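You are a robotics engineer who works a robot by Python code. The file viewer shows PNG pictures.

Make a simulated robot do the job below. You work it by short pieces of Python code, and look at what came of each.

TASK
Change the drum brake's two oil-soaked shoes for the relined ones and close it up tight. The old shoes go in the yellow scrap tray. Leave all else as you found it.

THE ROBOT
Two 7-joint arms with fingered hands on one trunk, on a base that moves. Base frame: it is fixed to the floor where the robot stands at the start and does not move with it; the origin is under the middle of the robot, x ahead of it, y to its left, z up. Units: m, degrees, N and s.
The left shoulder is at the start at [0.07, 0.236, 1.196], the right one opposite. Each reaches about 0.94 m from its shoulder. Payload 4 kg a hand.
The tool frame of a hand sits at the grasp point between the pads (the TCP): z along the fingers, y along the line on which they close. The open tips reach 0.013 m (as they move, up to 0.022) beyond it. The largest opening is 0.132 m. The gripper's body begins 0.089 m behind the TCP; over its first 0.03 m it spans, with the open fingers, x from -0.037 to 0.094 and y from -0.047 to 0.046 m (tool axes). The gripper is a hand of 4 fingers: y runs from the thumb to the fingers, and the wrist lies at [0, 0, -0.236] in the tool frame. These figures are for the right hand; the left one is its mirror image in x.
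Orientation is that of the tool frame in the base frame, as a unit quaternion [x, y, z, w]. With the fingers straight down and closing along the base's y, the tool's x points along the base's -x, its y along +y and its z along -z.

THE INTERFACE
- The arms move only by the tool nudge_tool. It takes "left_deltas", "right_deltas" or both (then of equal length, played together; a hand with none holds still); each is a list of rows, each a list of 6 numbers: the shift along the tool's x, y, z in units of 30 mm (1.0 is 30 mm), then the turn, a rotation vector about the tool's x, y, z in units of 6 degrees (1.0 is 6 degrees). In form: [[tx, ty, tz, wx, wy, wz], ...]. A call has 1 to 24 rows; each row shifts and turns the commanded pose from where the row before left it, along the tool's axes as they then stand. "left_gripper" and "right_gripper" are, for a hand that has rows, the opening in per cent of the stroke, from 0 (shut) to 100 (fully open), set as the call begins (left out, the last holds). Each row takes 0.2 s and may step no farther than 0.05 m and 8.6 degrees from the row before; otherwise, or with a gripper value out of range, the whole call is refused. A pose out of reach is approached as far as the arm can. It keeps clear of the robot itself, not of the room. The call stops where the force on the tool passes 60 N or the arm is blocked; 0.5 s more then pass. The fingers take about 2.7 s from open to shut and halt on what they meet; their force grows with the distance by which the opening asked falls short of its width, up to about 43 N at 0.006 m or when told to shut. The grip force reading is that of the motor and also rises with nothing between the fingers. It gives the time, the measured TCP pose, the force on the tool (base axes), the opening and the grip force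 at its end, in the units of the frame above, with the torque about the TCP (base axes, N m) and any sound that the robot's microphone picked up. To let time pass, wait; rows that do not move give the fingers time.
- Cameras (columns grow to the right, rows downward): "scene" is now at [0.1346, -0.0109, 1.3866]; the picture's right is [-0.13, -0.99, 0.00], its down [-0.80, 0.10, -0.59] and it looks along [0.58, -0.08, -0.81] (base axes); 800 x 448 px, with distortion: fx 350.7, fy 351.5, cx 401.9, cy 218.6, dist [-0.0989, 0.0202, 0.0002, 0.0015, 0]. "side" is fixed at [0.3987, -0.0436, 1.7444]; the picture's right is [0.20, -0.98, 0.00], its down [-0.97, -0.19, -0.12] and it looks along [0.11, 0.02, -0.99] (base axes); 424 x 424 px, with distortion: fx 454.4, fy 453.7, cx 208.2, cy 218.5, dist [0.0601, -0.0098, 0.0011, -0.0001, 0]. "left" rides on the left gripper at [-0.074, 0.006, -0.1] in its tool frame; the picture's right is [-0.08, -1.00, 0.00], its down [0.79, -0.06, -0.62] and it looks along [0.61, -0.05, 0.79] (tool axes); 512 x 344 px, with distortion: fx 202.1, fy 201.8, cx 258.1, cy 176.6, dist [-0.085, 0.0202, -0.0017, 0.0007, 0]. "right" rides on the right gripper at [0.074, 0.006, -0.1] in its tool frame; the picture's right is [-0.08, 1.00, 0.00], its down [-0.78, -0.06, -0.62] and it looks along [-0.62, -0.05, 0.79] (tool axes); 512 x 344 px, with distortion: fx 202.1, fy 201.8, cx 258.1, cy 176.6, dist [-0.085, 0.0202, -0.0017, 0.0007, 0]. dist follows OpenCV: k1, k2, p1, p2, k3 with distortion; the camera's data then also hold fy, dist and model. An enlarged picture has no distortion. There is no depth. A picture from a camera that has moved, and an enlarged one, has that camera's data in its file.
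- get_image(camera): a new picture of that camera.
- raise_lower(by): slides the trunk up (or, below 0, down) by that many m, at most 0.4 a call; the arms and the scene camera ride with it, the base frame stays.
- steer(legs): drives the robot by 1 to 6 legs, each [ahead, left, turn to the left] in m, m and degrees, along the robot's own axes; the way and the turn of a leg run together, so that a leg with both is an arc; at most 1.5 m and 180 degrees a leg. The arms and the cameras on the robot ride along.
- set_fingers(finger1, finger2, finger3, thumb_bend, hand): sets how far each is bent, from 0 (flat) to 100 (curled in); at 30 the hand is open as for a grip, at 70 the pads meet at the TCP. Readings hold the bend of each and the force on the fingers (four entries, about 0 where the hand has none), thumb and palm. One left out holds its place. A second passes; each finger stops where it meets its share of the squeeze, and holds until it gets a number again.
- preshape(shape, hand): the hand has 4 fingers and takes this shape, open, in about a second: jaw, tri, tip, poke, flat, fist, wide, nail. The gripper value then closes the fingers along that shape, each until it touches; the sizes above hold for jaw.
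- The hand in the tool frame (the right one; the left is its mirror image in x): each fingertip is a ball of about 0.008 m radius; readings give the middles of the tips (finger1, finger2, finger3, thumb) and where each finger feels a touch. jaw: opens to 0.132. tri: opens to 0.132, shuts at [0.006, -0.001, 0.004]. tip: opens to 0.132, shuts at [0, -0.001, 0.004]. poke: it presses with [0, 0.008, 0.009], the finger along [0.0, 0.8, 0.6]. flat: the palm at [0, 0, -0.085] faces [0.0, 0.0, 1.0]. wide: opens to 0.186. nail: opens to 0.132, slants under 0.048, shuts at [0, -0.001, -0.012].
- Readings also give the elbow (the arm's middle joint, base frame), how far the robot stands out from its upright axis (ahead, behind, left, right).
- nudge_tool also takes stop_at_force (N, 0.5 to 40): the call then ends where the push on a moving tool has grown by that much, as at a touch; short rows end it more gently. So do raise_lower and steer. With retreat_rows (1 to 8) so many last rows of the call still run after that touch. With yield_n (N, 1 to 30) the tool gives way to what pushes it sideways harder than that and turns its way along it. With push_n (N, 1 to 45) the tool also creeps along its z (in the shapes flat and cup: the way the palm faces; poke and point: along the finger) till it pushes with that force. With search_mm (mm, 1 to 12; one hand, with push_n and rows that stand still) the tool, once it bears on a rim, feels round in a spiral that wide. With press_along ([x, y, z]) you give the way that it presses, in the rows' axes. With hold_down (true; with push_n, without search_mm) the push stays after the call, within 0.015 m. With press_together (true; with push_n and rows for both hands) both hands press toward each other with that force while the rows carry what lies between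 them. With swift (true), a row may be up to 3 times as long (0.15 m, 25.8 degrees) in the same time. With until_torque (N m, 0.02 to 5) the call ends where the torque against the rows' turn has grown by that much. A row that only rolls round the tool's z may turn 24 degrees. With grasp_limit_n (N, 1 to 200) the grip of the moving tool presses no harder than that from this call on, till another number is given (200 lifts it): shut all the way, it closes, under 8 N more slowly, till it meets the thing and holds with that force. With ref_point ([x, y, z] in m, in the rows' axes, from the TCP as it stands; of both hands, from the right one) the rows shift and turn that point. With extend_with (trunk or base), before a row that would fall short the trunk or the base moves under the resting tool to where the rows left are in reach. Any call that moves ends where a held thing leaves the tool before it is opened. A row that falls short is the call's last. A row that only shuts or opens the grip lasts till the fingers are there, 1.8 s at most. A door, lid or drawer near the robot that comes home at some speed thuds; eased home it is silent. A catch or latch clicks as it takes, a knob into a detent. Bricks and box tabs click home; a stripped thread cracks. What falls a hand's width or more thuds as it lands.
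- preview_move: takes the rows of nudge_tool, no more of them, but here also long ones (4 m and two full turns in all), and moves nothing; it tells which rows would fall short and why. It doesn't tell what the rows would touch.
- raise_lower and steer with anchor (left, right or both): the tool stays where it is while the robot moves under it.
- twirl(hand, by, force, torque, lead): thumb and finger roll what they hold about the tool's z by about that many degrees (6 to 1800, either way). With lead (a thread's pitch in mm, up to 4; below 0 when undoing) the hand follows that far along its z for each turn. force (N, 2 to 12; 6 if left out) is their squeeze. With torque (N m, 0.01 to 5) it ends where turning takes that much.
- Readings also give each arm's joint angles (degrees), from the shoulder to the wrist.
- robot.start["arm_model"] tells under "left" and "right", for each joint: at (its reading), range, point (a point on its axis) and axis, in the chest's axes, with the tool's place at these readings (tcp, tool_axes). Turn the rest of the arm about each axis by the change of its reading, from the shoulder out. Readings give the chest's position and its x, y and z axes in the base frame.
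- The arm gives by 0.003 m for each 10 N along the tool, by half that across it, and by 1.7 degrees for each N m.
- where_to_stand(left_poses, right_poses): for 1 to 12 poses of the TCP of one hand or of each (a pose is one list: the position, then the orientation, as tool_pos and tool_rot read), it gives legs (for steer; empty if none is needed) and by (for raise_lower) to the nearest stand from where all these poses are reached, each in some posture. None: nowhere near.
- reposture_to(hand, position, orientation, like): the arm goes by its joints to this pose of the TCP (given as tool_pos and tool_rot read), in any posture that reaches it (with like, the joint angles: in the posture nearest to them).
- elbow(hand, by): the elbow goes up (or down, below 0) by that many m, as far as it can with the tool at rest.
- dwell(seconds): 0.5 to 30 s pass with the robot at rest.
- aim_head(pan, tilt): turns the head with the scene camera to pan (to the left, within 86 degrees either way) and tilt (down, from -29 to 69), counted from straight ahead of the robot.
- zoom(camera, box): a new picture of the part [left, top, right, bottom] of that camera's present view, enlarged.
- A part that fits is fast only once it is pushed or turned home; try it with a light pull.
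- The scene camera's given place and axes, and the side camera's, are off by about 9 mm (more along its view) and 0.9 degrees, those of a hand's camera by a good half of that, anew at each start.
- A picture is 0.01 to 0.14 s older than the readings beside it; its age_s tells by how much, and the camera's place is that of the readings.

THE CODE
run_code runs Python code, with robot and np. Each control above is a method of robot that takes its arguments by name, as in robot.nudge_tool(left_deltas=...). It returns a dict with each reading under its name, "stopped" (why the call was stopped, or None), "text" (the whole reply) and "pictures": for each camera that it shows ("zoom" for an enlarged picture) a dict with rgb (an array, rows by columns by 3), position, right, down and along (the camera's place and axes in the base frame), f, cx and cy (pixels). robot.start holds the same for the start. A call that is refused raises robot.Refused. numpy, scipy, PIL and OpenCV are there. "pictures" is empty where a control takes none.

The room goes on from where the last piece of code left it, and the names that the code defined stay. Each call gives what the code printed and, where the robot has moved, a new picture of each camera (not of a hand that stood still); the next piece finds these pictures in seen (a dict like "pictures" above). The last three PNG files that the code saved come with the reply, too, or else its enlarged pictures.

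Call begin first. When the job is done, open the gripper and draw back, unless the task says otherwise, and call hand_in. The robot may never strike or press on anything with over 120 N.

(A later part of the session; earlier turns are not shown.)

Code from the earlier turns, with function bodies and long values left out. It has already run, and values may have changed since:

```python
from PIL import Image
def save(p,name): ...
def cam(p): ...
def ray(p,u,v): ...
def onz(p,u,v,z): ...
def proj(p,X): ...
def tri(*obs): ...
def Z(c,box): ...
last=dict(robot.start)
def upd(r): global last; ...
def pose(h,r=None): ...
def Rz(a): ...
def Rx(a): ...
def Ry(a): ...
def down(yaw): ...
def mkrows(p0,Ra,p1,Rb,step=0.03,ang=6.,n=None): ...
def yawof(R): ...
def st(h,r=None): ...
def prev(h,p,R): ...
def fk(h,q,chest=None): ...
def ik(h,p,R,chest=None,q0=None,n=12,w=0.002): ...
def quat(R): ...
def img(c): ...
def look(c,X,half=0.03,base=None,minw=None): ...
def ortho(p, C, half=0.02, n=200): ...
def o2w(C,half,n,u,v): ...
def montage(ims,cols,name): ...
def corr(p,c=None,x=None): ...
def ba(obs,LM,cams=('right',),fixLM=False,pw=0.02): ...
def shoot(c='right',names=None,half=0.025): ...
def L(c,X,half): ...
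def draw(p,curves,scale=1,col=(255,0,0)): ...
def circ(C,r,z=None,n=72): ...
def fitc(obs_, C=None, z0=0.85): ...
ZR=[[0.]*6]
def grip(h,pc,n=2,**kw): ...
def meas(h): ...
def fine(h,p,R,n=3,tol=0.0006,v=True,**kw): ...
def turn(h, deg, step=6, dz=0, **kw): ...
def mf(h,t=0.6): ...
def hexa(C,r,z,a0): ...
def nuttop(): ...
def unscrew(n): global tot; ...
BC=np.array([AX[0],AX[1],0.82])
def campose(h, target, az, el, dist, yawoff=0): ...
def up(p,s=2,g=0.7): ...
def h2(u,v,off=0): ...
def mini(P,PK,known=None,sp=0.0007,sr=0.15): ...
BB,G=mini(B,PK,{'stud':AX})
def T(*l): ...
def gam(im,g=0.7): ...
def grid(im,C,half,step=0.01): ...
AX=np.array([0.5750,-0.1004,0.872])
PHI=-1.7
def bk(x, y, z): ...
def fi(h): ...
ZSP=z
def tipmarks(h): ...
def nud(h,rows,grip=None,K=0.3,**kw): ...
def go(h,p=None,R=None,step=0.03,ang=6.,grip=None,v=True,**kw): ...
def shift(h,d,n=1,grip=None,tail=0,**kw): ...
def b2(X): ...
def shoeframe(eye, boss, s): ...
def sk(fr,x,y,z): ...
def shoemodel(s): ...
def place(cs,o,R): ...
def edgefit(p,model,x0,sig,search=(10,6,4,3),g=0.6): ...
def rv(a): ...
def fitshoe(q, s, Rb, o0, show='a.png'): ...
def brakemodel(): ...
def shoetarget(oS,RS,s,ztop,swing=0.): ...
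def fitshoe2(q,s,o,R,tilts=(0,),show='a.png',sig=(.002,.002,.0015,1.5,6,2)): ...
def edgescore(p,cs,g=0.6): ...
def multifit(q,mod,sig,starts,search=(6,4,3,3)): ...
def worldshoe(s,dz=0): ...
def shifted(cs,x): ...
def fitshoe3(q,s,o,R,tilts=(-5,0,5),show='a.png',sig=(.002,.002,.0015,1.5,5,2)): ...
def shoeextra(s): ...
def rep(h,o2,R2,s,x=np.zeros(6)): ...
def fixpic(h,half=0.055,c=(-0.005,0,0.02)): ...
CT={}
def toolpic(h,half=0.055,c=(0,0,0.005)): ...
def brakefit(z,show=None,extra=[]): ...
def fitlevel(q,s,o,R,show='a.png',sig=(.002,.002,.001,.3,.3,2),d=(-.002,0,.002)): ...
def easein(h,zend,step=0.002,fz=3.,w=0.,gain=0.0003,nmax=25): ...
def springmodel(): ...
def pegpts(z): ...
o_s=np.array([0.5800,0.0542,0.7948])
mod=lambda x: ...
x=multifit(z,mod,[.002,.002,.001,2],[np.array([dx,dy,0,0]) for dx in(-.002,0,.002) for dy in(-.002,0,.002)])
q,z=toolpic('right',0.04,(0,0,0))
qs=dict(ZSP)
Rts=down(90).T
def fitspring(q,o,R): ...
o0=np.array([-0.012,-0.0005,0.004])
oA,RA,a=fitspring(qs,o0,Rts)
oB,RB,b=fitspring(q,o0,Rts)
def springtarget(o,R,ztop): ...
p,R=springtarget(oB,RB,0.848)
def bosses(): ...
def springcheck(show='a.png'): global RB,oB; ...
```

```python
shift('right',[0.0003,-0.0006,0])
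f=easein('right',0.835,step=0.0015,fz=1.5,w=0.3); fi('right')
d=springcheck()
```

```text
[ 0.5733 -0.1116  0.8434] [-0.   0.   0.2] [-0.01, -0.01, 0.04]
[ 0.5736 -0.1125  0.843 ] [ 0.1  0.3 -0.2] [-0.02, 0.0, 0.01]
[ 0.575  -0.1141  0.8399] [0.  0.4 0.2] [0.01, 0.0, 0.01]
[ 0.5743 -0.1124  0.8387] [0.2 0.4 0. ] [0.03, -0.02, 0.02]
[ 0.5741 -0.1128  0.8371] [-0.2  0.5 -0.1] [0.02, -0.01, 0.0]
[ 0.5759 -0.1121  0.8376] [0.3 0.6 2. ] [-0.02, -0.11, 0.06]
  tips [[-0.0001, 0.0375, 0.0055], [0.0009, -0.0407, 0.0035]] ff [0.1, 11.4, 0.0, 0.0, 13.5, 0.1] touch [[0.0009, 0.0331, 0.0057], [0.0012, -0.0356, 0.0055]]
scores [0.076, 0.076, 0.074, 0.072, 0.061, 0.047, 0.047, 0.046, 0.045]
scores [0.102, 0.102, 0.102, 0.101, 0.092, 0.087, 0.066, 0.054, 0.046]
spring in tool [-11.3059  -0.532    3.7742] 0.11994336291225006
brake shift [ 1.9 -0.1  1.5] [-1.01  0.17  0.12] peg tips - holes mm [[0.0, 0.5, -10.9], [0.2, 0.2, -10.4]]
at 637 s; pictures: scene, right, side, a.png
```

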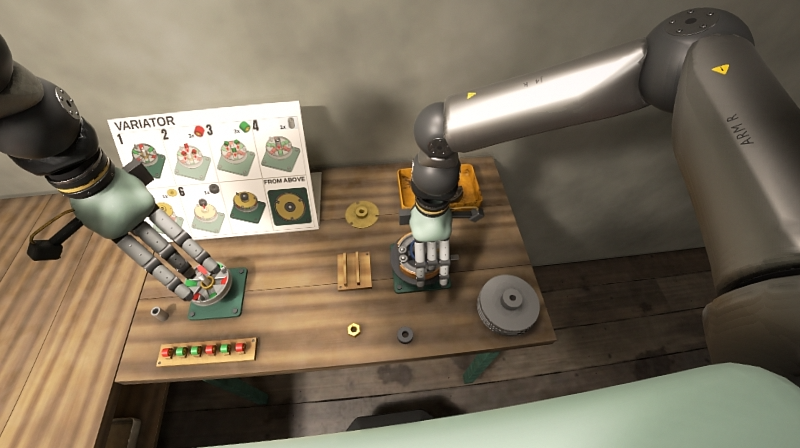

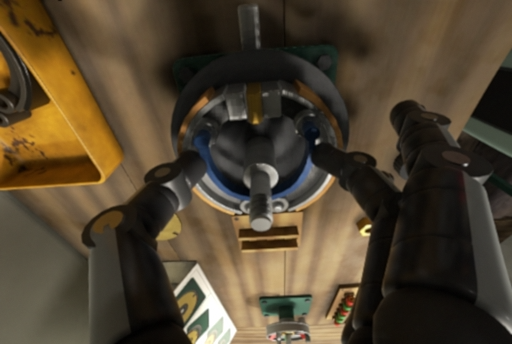

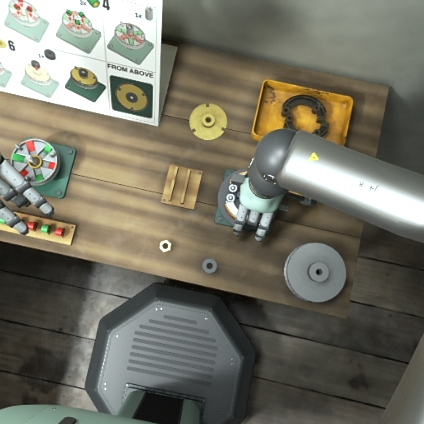

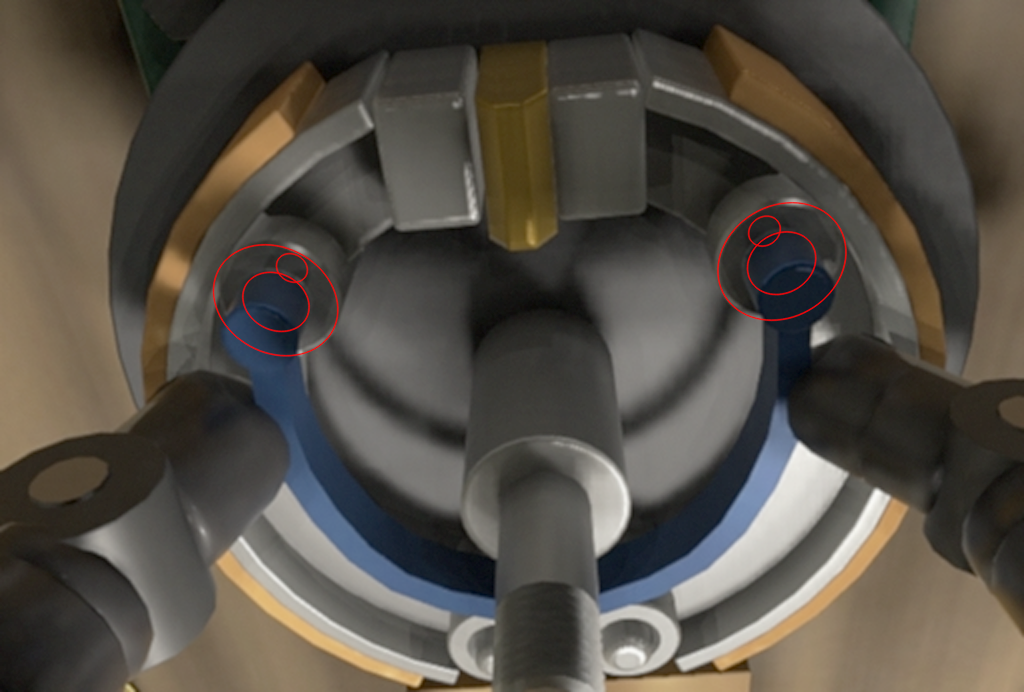

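```python
shift('right',[0,0,0.0007]); grip('right',55,3); print(last['right_finger forces'])
r=shift('right',[0,0,0.04],n=8,stop_at_force=4)
assert not r['stopped']
go('right',[AX[0],AX[1]-0.02,0.92],down(90),grip=100); grip('right',100,2); n90=L('right',BC,0.06)
go('right',[AX[0],AX[1]-0.06,0.93],down(90),v=False)
go('right',[AX[0],AX[1]-0.11,0.88],Rx(20)@down(90)); n90low=L('right',BC,0.05)
go('right',[AX[0]-0.03,AX[1]-0.05,0.95],down(45),v=False)
t=prev('right',[AX[0]-0.10,AX[1],0.87],Ry(-20)@down(0)); print(t[:80])
go('right',[AX[0]-0.10,AX[1],0.87],Ry(-20)@down(0)); n0low=L('right',BC,0.05)
def chk(z):
    def modb(x): return shifted(brakemodel()[:3]+worldshoe(-1)[:2]+worldshoe(1)[:2],x)
    x=multifit(z,modb,[.002,.002,.002,.2,.2,.3],[np.array([dx,dy,0,0,0,0]) for dx in(-.0015,0,.0015) for dy in(-.0015,0,.0015)])
    return gam(draw(z,shifted([circ(G['pegF'],0.0042),circ(G['pegN'],0.0042)]+worldshoe(-1)[4:5]+worldshoe(1)[4:5],x),2),0.75)
montage([chk(n90low),chk(n0low)],1,'a.png'); Image.fromarray(chk(n90)).save('b.png')
```

```text
[0.0, 11.3, 0.0, 0.1, 13.7, 0.1]
right p [ 0.5754 -0.1205  0.9184] yaw 90.0 z [ 0.0042 -0.0042 -1.    ] F [-0.8, -0.2, 0.0] M [-0.02, 0.0, -0.03] gap 0.0807 gf 0.2 stop None
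right p [ 0.5748 -0.2111  0.8803] yaw 90.1 z [-0.003   0.3399 -0.9405] F [0.5, -1.3, -1.0] M [0.0, 0.0, 0.03] gap 0.132 gf 0.1 stop None
every row is in reach
right fingertips at the last pose, as now bent (base frame
right p [ 0.4736 -0.1006  0.8703] yaw -0.3 z [ 0.3426  0.0013 -0.9395] F [-0.1, -0.3, 0.6] M [0.0, 0.0, 0.0] gap 0.132 gf 0.0 stop None
scores [0.09, 0.09, 0.09, 0.09, 0.09, 0.09, 0.09, 0.075, 0.074]
scores [0.099, 0.099, 0.098, 0.094, 0.087, 0.087, 0.087, 0.072, 0.063]
scores [0.131, 0.131, 0.131, 0.131, 0.131, 0.131, 0.131, 0.131, 0.101]
at 650 s; pictures: scene, right, side, a.png, b.png
```

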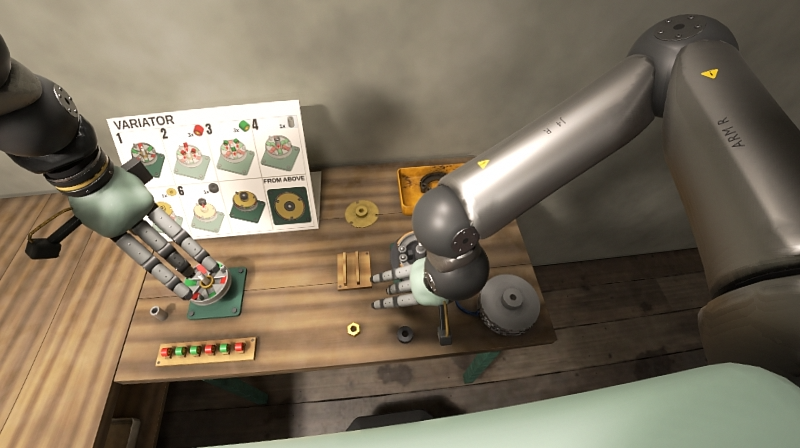

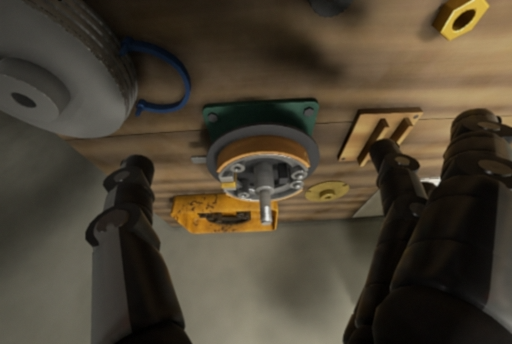

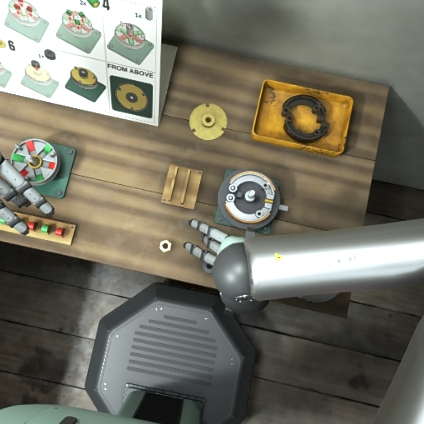

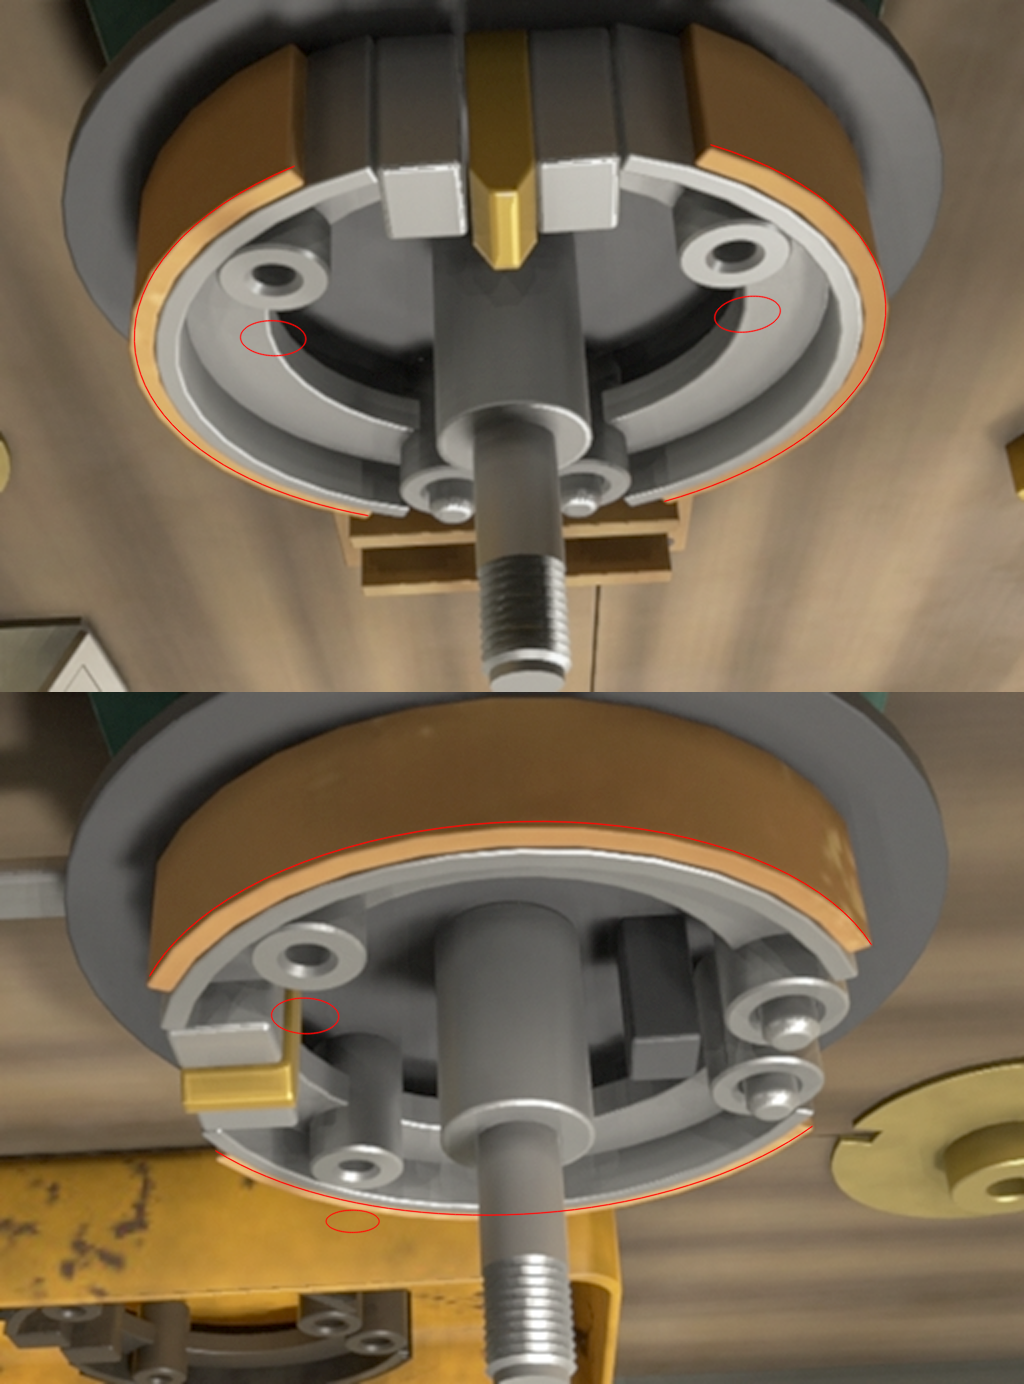

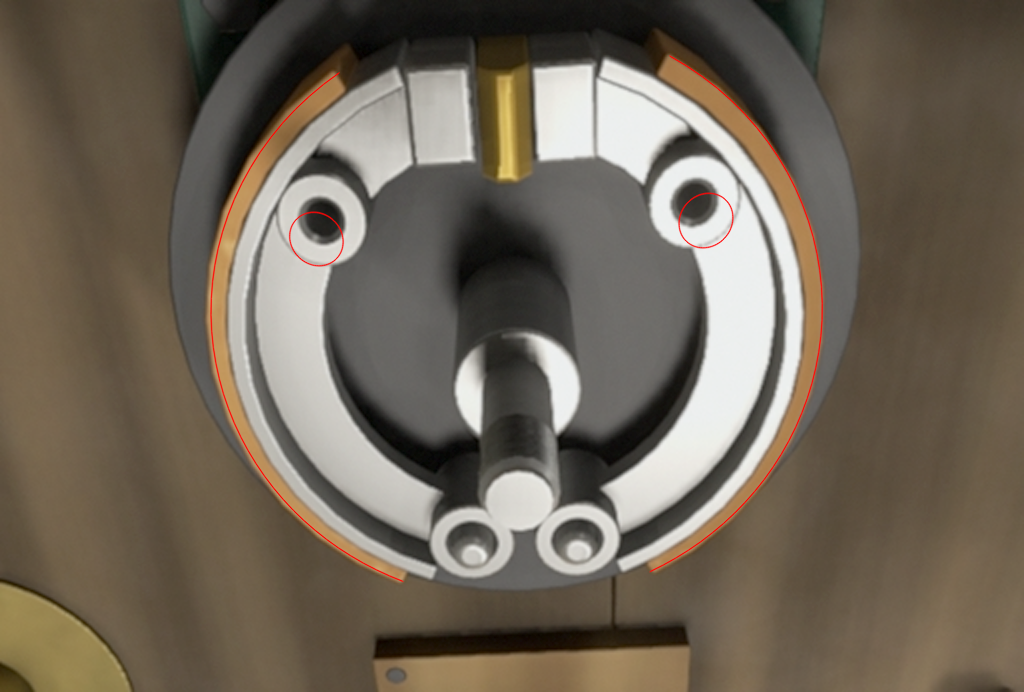

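```python
go('right',[0.48,-0.12,0.96],down(0)); 
SPC=np.array([0.48,-0.175,0.765])
go('right',[0.50,-0.175,0.90],down(0),step=0.02)
D={}
D['r0']=L('right',SPC,0.055)
go('right',[0.48,-0.155,0.90],down(-75),step=0.02)
D['rm']=L('right',SPC,0.055)
go('right',[0.56,-0.2,0.97],down(0)); go('right',[0.62,-0.33,0.98],down(30))
D['side']=L('side',SPC,0.06); D['scene']=L('scene',SPC,0.05)
montage([up(D['r0']),up(D['rm'])],1,'a.png'); montage([D['side']['rgb'],D['scene']['rgb']],2,'b.png')
```

```text
right p [ 0.4798 -0.121   0.96  ] yaw 0.1 z [-0.002 -0.    -1.   ] F [0.5, 0.0, -0.2] M [-0.01, -0.01, 0.01] gap 0.132 gf 0.1 stop None
right p [ 0.4988 -0.1744  0.8997] yaw 0.1 z [-0.002  0.002 -1.   ] F [0.1, 0.9, 0.2] M [-0.01, 0.0, 0.0] gap 0.132 gf 0.1 stop None
right p [ 0.4808 -0.1553  0.9001] yaw -74.8 z [ 0.0016 -0.0012 -1.    ] F [-0.4, 0.3, 0.2] M [0.02, -0.04, 0.02] gap 0.132 gf 0.1 stop None
right p [ 0.5596 -0.2014  0.9709] yaw -0.2 z [-0.002 -0.002 -1.   ] F [-0.3, 0.4, 0.2] M [-0.02, -0.02, 0.0] gap 0.132 gf 0.1 stop None
right p [ 0.6213 -0.3316  0.9812] yaw 30.0 z [ 0.0019  0.0005 -1.    ] F [-0.2, -0.4, 0.5] M [-0.03, 0.0, 0.0] gap 0.132 gf 0.0 stop None
at 662 s; pictures: scene, right, side, a.png, b.png
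```

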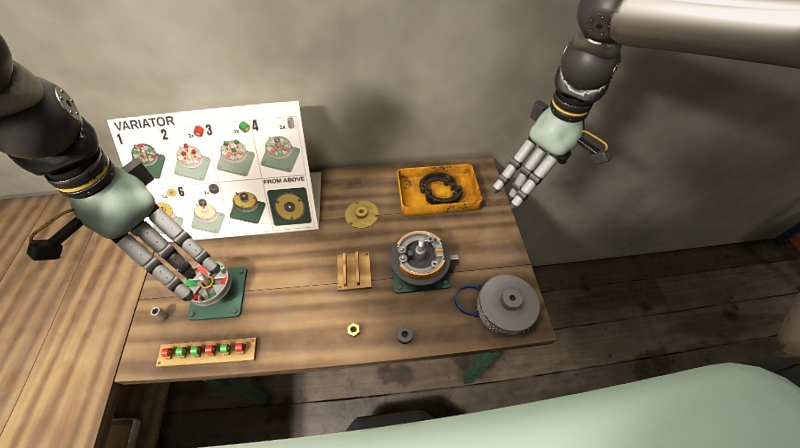

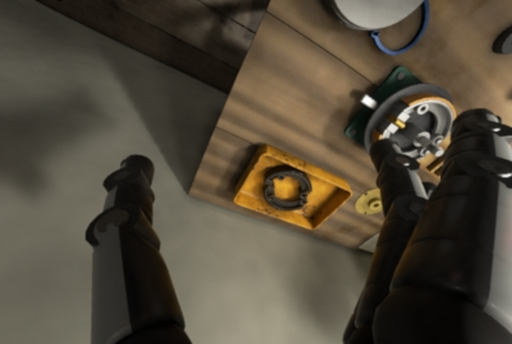

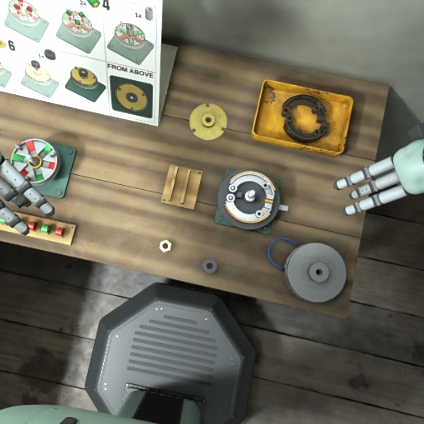

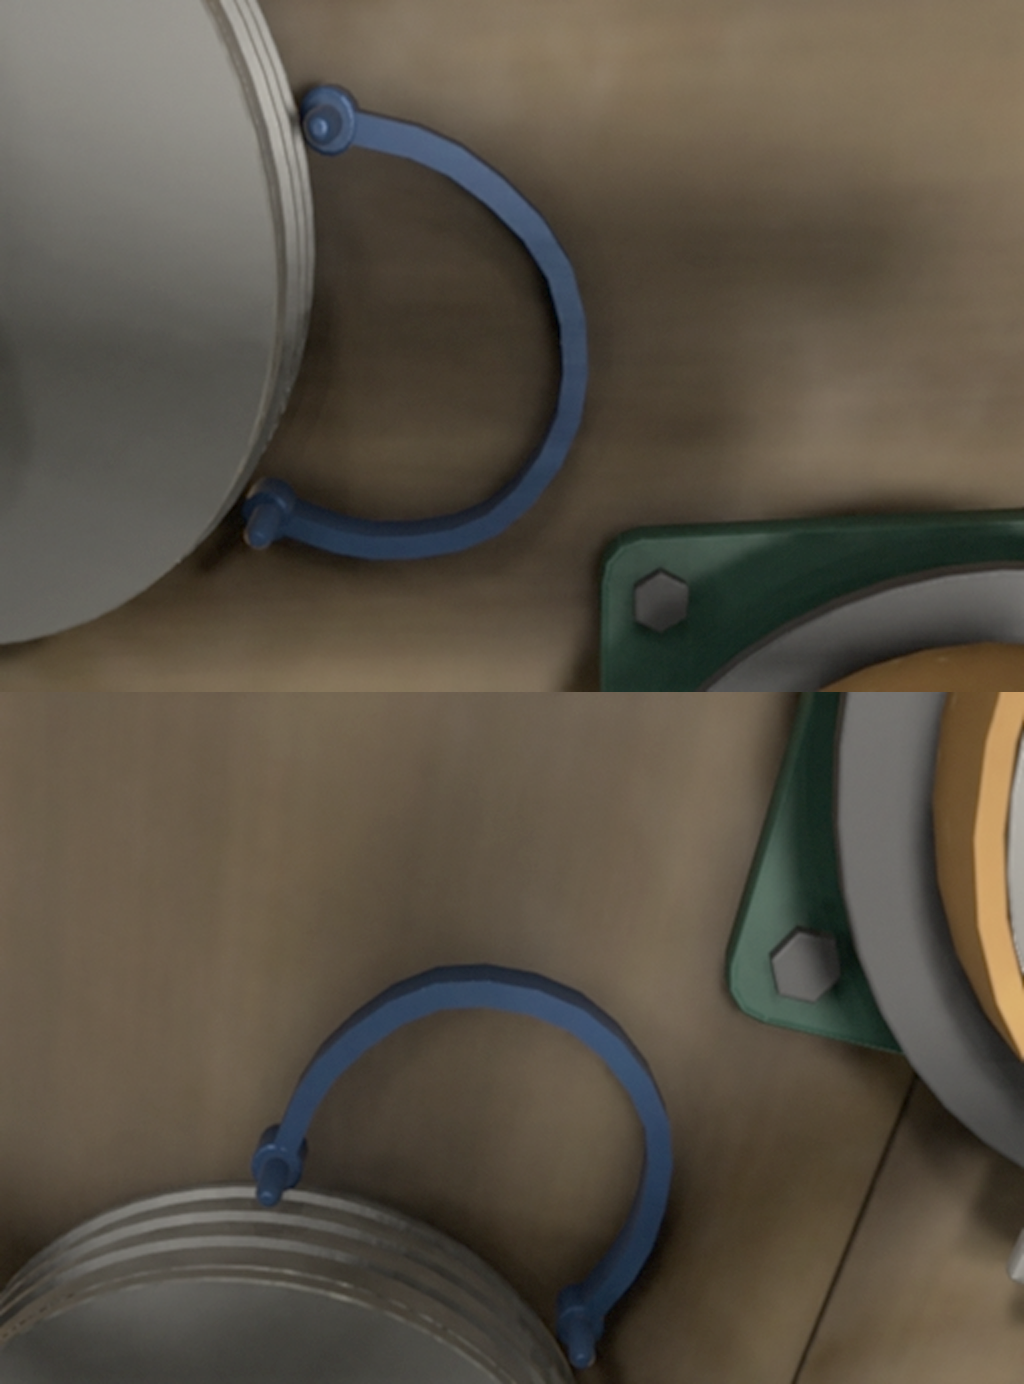

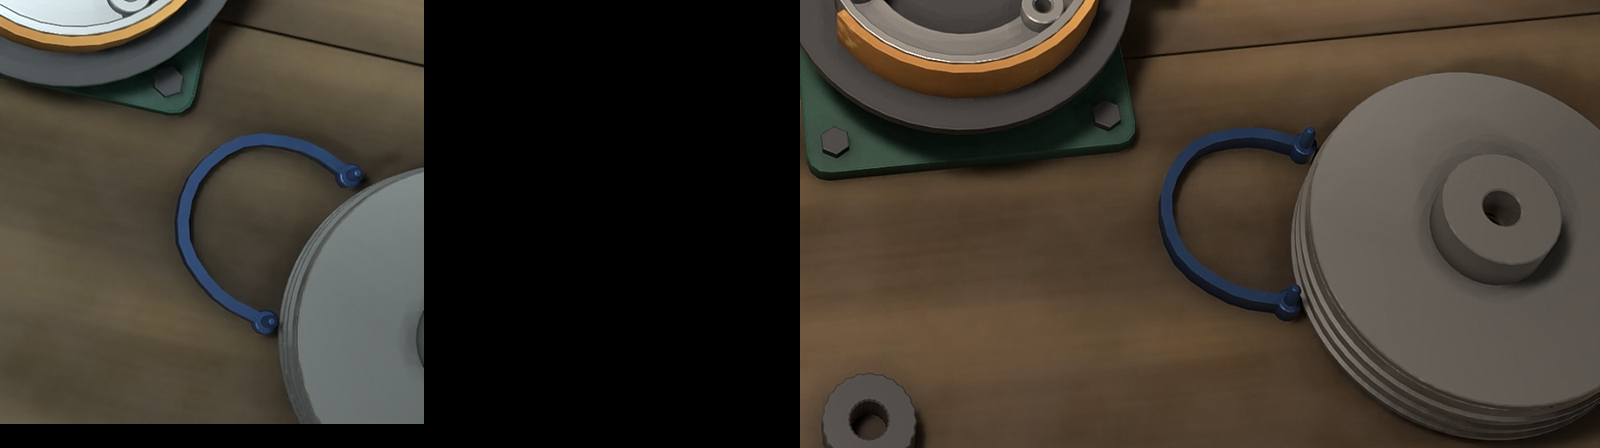

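```python
PK={'side':{'F':(357,173),'N':(269,322)},'scene':{'F':(510,131),'N':(496,289)},'r0':{'N':h2(318,128),'F':h2(259,540)},'rm':{'N':h2(268,1197,692),'F':h2(582,1361,692)}}
DD,GP=mini(D,PK); print(GP,np.linalg.norm(GP['F']-GP['N']))
dv=GP['F']-GP['N']; A_=np.degrees(np.arctan2(dv[1],dv[0])); mid=(GP['F']+GP['N'])/2
SO=mid+Rz(A_)@np.array([0,0.0261,0]); print('angle',A_,'origin',SO)
def frame(x,y,z): return np.array([x,y,z],float).T
HO=np.array([0.50,0.0,1.05])
cands={'x down':frame([0,0,-1],[-1,0,0],[0,1,0]),'x fwd':frame([1,0,0],[0,0,-1],[0,1,0]),'x back':frame([-1,0,0],[0,0,1],[0,1,0]),'x up':frame([0,0,1],[1,0,0],[0,1,0])}
for k,R in cands.items():
    yl=-R[:,0]; zl=-R[:,2]; Rl=frame(np.cross(yl,zl),yl,zl)
    print(k,np.linalg.det(R),[(round(a[0]),a[1].round(),a[2]) for a in ik('right',HO,R,q0=np.array([100,30,-110,100,-20,20,0.]),n=1)])
    print('    left',[(round(a[0]),a[1].round(),a[2]) for a in ik('left',HO,Rl,q0=np.array([100,30,-110,100,-20,20,-60.]),n=1)])
print(last['left_joint angles'],last['right_joint angles'])
```

```text
res [0.25 0.26 0.15 0.16 0.17 0.2  0.1  0.13]
{'F': array([ 0.5019, -0.2221,  0.7803]), 'N': array([ 0.4439, -0.2008,  0.7805])} 0.06171363242915212
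angle -20.166775053655954 origin [ 0.4819 -0.1869  0.7804]
x down 1.0 [(27, array([ 32.,  58., -58., 117., -20.,  33., -40.]), array([ 0.2757, -0.5052,  1.1163]))]
    left [(27, array([ 30.,  54., -54., 117., -23.,  30.,  48.]), array([0.2805, 0.5114, 1.0965]))]
x fwd 1.0 [(27, array([  46.,   61.,  -76.,  117.,   -8.,   34., -126.]), array([ 0.2955, -0.5139,  1.1512]))]
    left [(27, array([ 38.,  56., -65., 117., -16.,  31., -39.]), array([0.2932, 0.5198, 1.1195]))]
x back 1.0 [(27, array([ 33.,  58., -58., 117., -20.,  33.,  50.]), array([ 0.2761, -0.5054,  1.1171]))]
    left []
x up 1.0 [(28, array([ 15.,  45., -28., 116., -45.,  29., 131.]), array([ 0.2428, -0.4605,  1.0419]))]
    left [(26, array([  46.,   58.,  -77.,  118.,   -8.,   31., -126.]), array([0.3069, 0.5249, 1.1426]))]
[132.6, 56.9, -125.8, 128.0, -77.7, 18.0, 25.7] [115.8, 49.2, -126.0, 97.6, -72.0, 14.1, 15.5]
at 662 s; pictures: none, as the robot has not moved
```

```python
FS=(SO[:2],A_); RG=down(90+A_)
grip('right',62,3); print(last['right_finger_gap'])
go('right',sk(FS,-0.5,-11.5,0.95),RG); print(last['right_joint angles'])
go('right',sk(FS,-0.5,-11.5,0.84),RG,step=0.015)
r=go('right',sk(FS,-0.5,-11.5,0.79),RG,step=0.005,stop_at_force=3)
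def updown_model(x): return place([circ(np.array([s*.0307,-.0261,0]),0.0042,n=36) for s in(-1,1)]+[circ(np.array([s*.0307,-.0261,0.0105]),0.0013,n=12) for s in(-1,1)],np.array([SO[0],SO[1],0.7698])+x[:3],Rz(A_+x[3]))
q,z=toolpic('right',0.045,(0,0,0.02))
x=multifit(z,updown_model,[.002,.002,.001,2],[np.array([dx,dy,0,0]) for dx in(-.002,0,.002) for dy in(-.002,0,.002)]); p,R=pose('right'); print(x,'spring origin in tool',R.T@(np.array([SO[0],SO[1],0.7698])+x[:3]-p))
Image.fromarray(gam(draw(z,updown_model(x)+tipmarks('right'),2),0.7)).save('a.png')
```

```text
0.0826
right p [ 0.4767 -0.195   0.949 ] yaw 69.6 z [ 0.0028 -0.0005 -1.    ] F [-0.3, -0.5, 0.3] M [0.0, 0.02, 0.04] gap 0.0827 gf 0.1 stop None
[114.4, 43.8, -123.5, 131.4, -66.5, 2.5, 13.4]
right p [ 0.4783 -0.1983  0.8399] yaw 69.6 z [ 0.0039 -0.0021 -1.    ] F [0.9, 0.5, -0.9] M [0.0, -0.02, 0.0] gap 0.0827 gf 0.1 stop None
right p [ 0.4768 -0.1966  0.7891] yaw 70.0 z [-0.0005 -0.0028 -1.    ] F [-0.3, -0.1, -1.1] M [0.01, 0.01, -0.02] gap 0.0827 gf 0.1 stop None
numpy/_core/fromnumeric.py:3860: RuntimeWarning: Mean of empty slice.
  return _methods._mean(a, axis=axis, dtype=dtype,
numpy/_core/_methods.py:144: RuntimeWarning: invalid value encountered in scalar divide
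  ret = ret.dtype.type(ret / rcount)
code58:24: RuntimeWarning: Mean of empty slice.
  e=np.abs(r.fun[:len(w)][w>0.5]); print('edgefit median px %.2f, inliers %.2f'%(np.median(e),(e<1).mean()))
scores [0.02, 0.016, 0.015, 0.015, 0.013, 0.011, 0.011, 0.01, 0.007]
[ 0.0011  0.0039 -0.0002  1.6264] spring origin in tool [-0.0147 -0.001   0.0198]
at 671 s; pictures: scene, right, side, a.png
```

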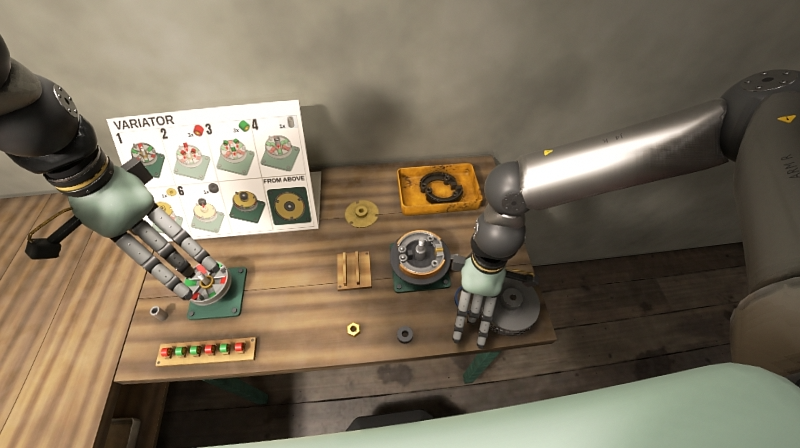

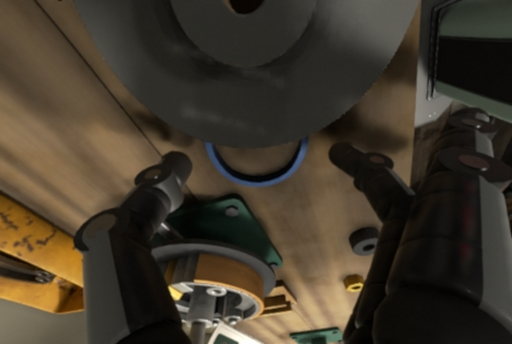

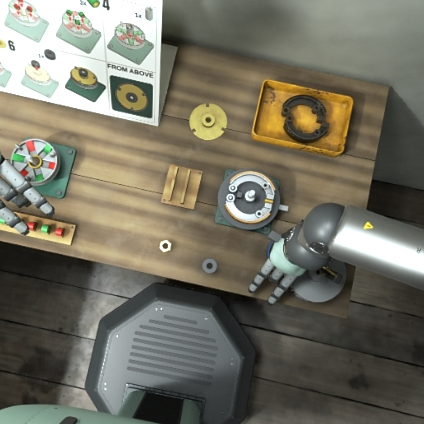

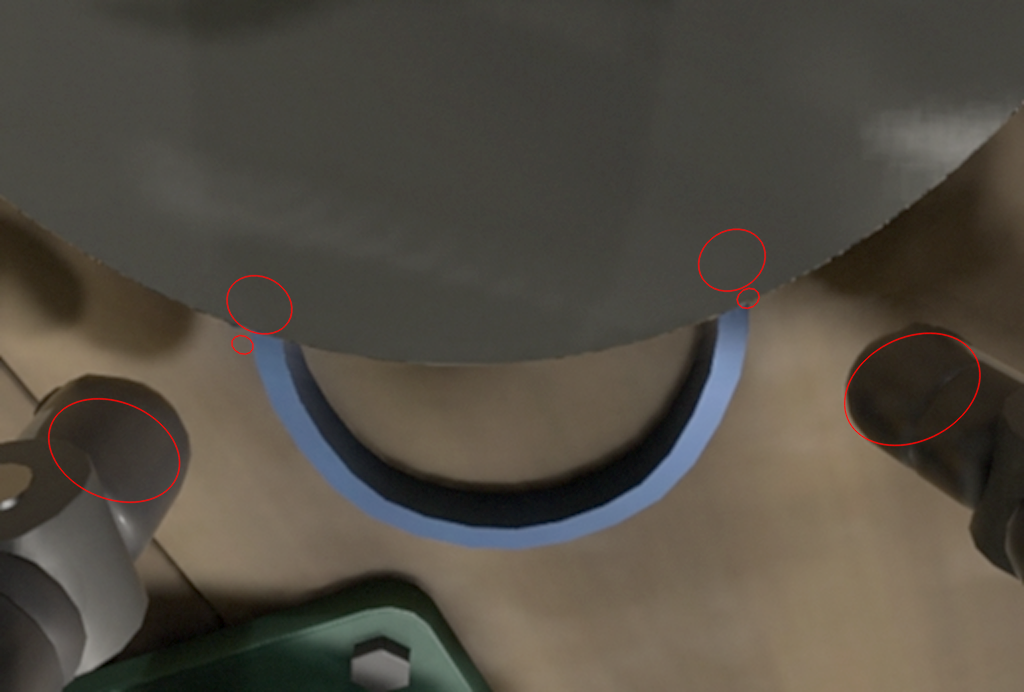

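```python
def band(z=0.):
    t=np.radians(np.linspace(0,180,40))
    return [np.stack([r*np.cos(t),-0.010+r*np.sin(t),np.full_like(t,z)],1) for r in(0.0336,0.0295)]
# check the band model on the first assembled view
zz=BB['r180']; a=gam(draw(zz,place(band(-0.0005)+springmodel(),np.array([AX[0],AX[1],0.8333]),Rz(PHI)),2),0.7)
bm=lambda x: place(band(),np.array([SO[0],SO[1],0.7693])+x[:3],Rz(A_))
x=multifit(z,bm,[.002,.002,.0005],[np.array([dx,dy,0]) for dx in(-.002,0,.002) for dy in(-.002,0,.002)]); p,R=pose('right'); so=R.T@(np.array([SO[0],SO[1],0.7693])+x[:3]-p); print(x,'spring origin in tool',so)
montage([a,gam(draw(z,bm(x),2),0.7)],1,'a.png')
```

```text
scores [0.138, 0.138, 0.138, 0.138, 0.138, 0.137, 0.137, 0.137, 0.137]
[ 0.0012  0.0022 -0.0029] spring origin in tool [-0.0131 -0.0017  0.023 ]
at 671 s; pictures: a.png
```

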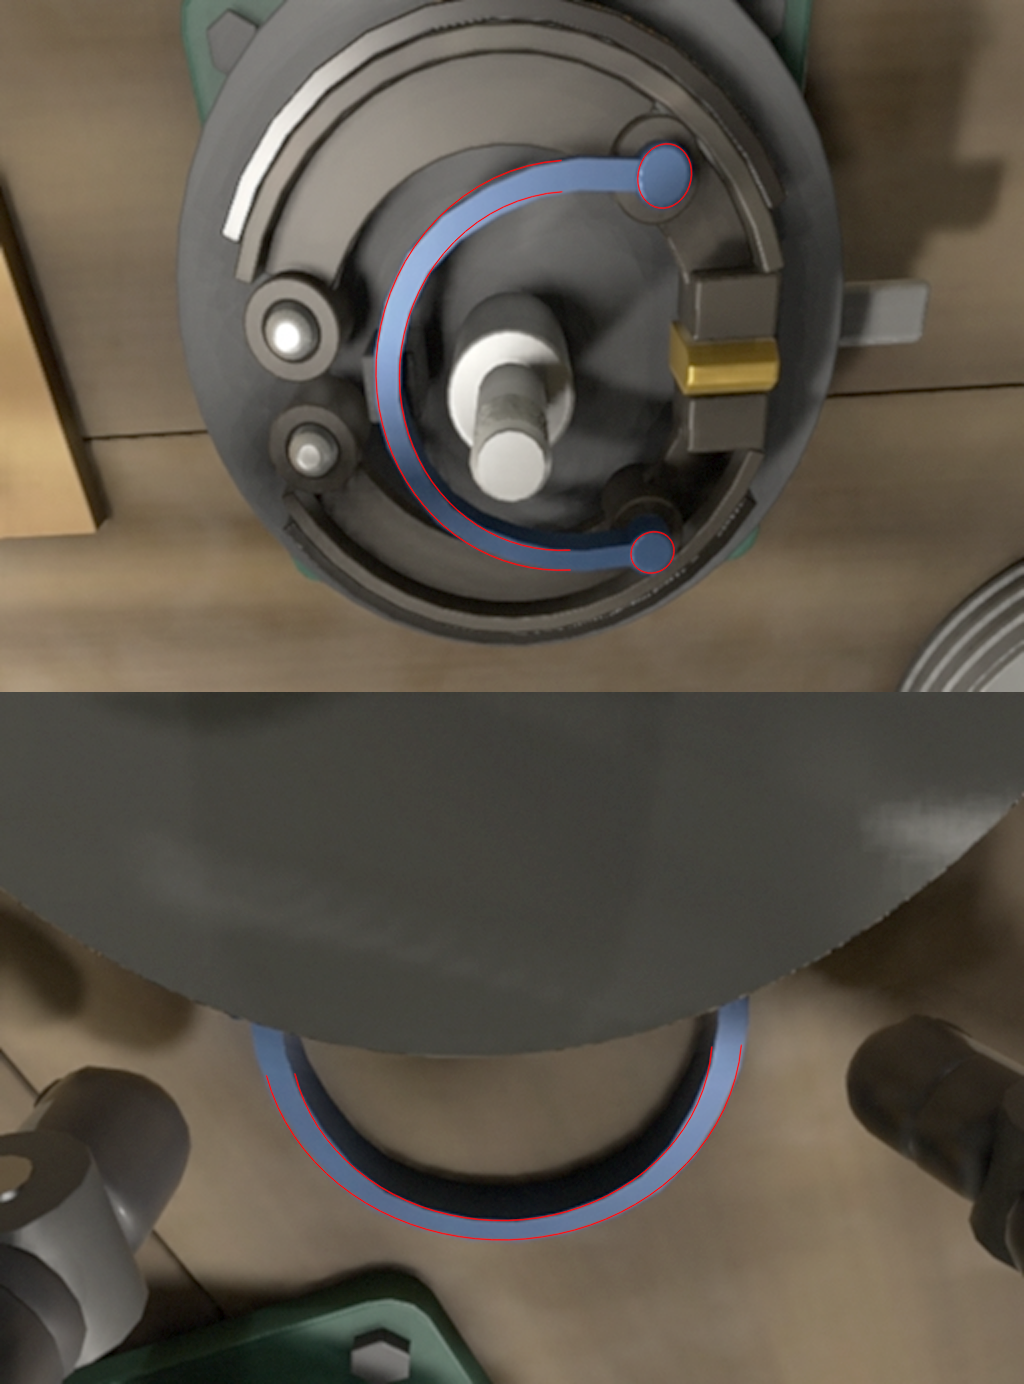

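```python
r=shift('right',[0.0006,-0.0007,-0.022],n=14,stop_at_force=2.5); st('right'); fi('right')
assert r['stopped']
r=nud('right',ZR*6,54,push_n=3,grasp_limit_n=12); st('right'); fi('right')
r=nud('right',ZR*8,42,push_n=3,grasp_limit_n=12); meas('right'); st('right'); fi('right')
assert last['right_grip_force']>8
for i in range(3):
    shift('right',[0.0003,0.001,0.003],n=3); print(mf('right')); fi('right')
q,z=toolpic('right',0.045,(0,0,0.01)); Image.fromarray(gam(draw(z,[],2),0.7)).save('a.png'); st('right')
```

```text
right p [ 0.4778 -0.1973  0.7745] yaw 70.0 z [ 0.  0. -1.] F [0.6, -0.5, 0.4] M [0.03, -0.04, -0.03] gap 0.0827 gf 0.0 stop stopped in row 12 (right hand): the force on the tool changed by as much as was asked; the commanded pose now lies on the row's line, as far along as the tool got
  tips [[0.0002, 0.0489, 0.0051], [-0.0005, -0.0504, 0.0041]] ff [0.0, 0.0, 0.1, 0.1, 0.0, 0.1] touch [[0.0006, 0.0325, 0.0044], [-0.0001, -0.0346, 0.0038]]
right p [ 0.4783 -0.1982  0.7743] yaw 70.0 z [-0.0033 -0.0023 -1.    ] F [0.2, 0.0, 2.2] M [0.0, 0.1, -0.02] gap 0.0725 gf 0.1 stop None
  tips [[0.0, 0.0444, 0.0046], [-0.0004, -0.0455, 0.0043]] ff [0.0, 1.7, 0.0, 0.0, 0.0, 0.1] touch [[-0.0006, 0.0463, 0.0144]]
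right p [ 0.4777 -0.1975  0.7739] yaw 70.2 z [-0.0005 -0.0028 -1.    ] F [-0.3, -1.3, 4.8] M [0.0, -0.06, -0.01] gap 0.0631 gf 12.0 stop None
  tips [[-0.0004, 0.0395, 0.0044], [0.0006, -0.0395, 0.0032]] ff [0.0, 13.3, 0.0, 0.0, 13.9, 0.0] touch [[0.0004, 0.0347, 0.0071], [0.0004, -0.0352, 0.0072]]
[-0.11 -0.28 -0.1 ]
  tips [[-0.0001, 0.0394, 0.0052], [0.0006, -0.0395, 0.0032]] ff [0.1, 11.5, 0.0, 0.0, 11.5, 0.0] touch [[-0.0001, 0.0343, 0.0049], [-0.0001, -0.0326, 0.0035]]
[ 0.1  -0.14 -0.42]
  tips [[-0.0001, 0.0394, 0.0052], [0.0006, -0.0395, 0.0032]] ff [0.0, 11.5, 0.0, 0.0, 11.3, 0.0] touch [[-0.0002, 0.0341, 0.0051], [0.0012, -0.0336, 0.004]]
[-0.13  0.01 -0.17]
  tips [[-0.0001, 0.0394, 0.0052], [0.0006, -0.0395, 0.0032]] ff [0.1, 11.5, 0.0, 0.1, 11.4, 0.1] touch [[0.0003, 0.0338, 0.0043], [0.001, -0.033, 0.004]]
right p [ 0.4797 -0.1938  0.7802] yaw 70.2 z [-0.0005 -0.0028 -1.    ] F [1.2, -0.4, -0.8] M [-0.01, 0.02, -0.01] gap 0.0759 gf 12.9 stop None
at 685 s; pictures: scene, right, side, a.png
```

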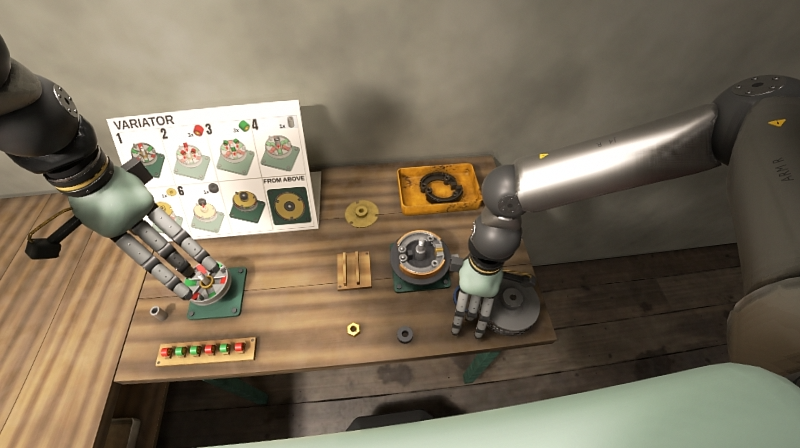

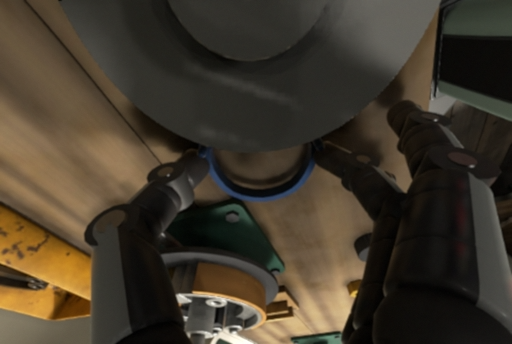

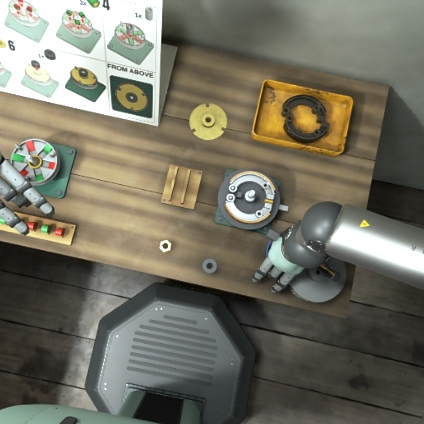

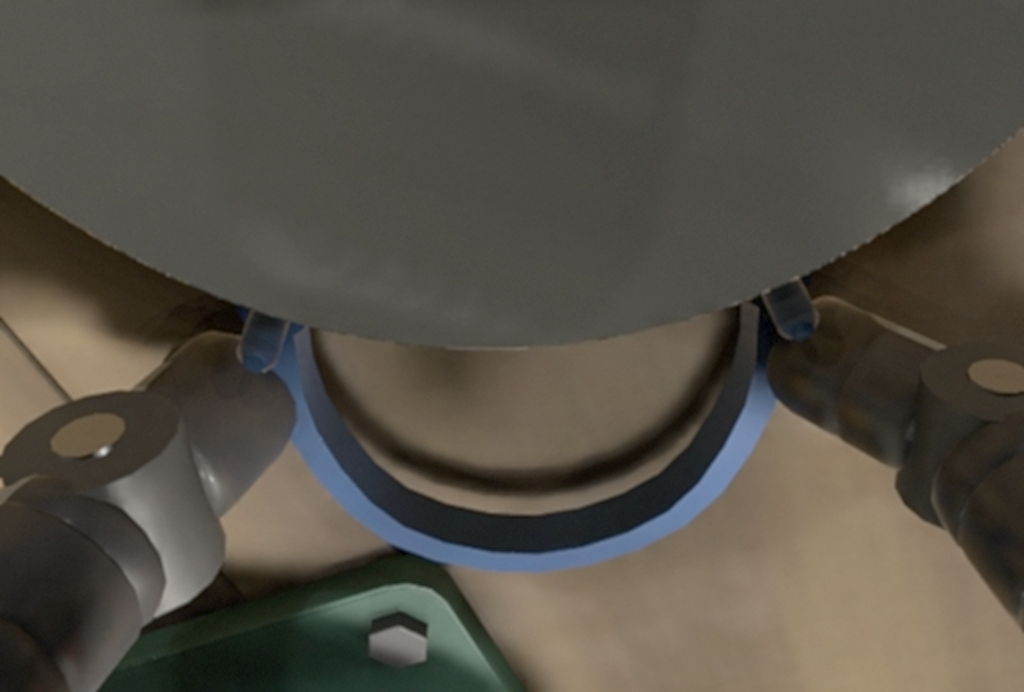

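```python
r=shift('right',[0.001,0.004,0.05],n=10,stop_at_force=3); assert not r['stopped']
go('right',[0.485,-0.17,0.93],step=0.012); fi('right')
RH=cands['x down']; HO=np.array([0.50,0.0,1.02])
t=prev('right',HO,RH); print(t[:300])
assert t.startswith('every row')
go('right',[0.49,-0.12,1.0],Rx(25)@down(88),step=0.015,ang=4); fi('right')
go('right',HO,RH,step=0.015,ang=4); fi('right'); print(last['right_joint angles'],last['right_elbow'])
q,z=toolpic('right',0.045,(-0.005,0,0.008)); Image.fromarray(gam(draw(z,[],2),0.7)).save('a.png')
```

```text
right p [ 0.4854 -0.173   0.9302] yaw 70.2 z [-0.0005 -0.0028 -1.    ] F [-0.3, 0.3, 0.5] M [-0.02, 0.02, -0.01] gap 0.0759 gf 12.7 stop None
  tips [[-0.0001, 0.0394, 0.0052], [0.0006, -0.0395, 0.0032]] ff [0.0, 11.5, 0.1, 0.1, 11.4, 0.1] touch [[-0.0001, 0.0339, 0.0047], [0.0013, -0.033, 0.004]]
every row is in reach
right fingertips at the last pose, as now bent (base frame): [[0.424, 0.005, 0.997], [0.462, 0.006, 1.02], [0.422, 0.004, 1.043], [0.541, 0.005, 1.02]]
right p [ 0.4885 -0.1204  0.9988] yaw 87.8 z [-0.0025  0.4293 -0.9032] F [0.7, 0.6, -0.4] M [0.03, -0.02, 0.0] gap 0.0759 gf 11.9 stop None
  tips [[-0.0001, 0.0394, 0.0052], [0.0006, -0.0395, 0.0032]] ff [0.0, 11.4, 0.0, 0.0, 11.4, 0.1] touch [[0.0001, 0.0336, 0.0048], [0.0016, -0.0326, 0.0035]]
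right p [ 0.5009 -0.0015  1.0209] yaw -78.7 z [-0.001  1.     0.005] F [0.2, -0.4, -1.1] M [-0.01, 0.01, -0.03] gap 0.0759 gf 12.1 stop None
  tips [[-0.0001, 0.0394, 0.0052], [0.0006, -0.0395, 0.0032]] ff [0.1, 11.3, 0.0, 0.1, 11.4, 0.0] touch [[0.0002, 0.0335, 0.0054], [0.001, -0.033, 0.0034]]
[68.1, 59.1, -109.0, 115.0, 12.0, 35.0, -31.5] [0.3329, -0.5075, 1.1884]
at 695 s; pictures: scene, right, side, a.png
```

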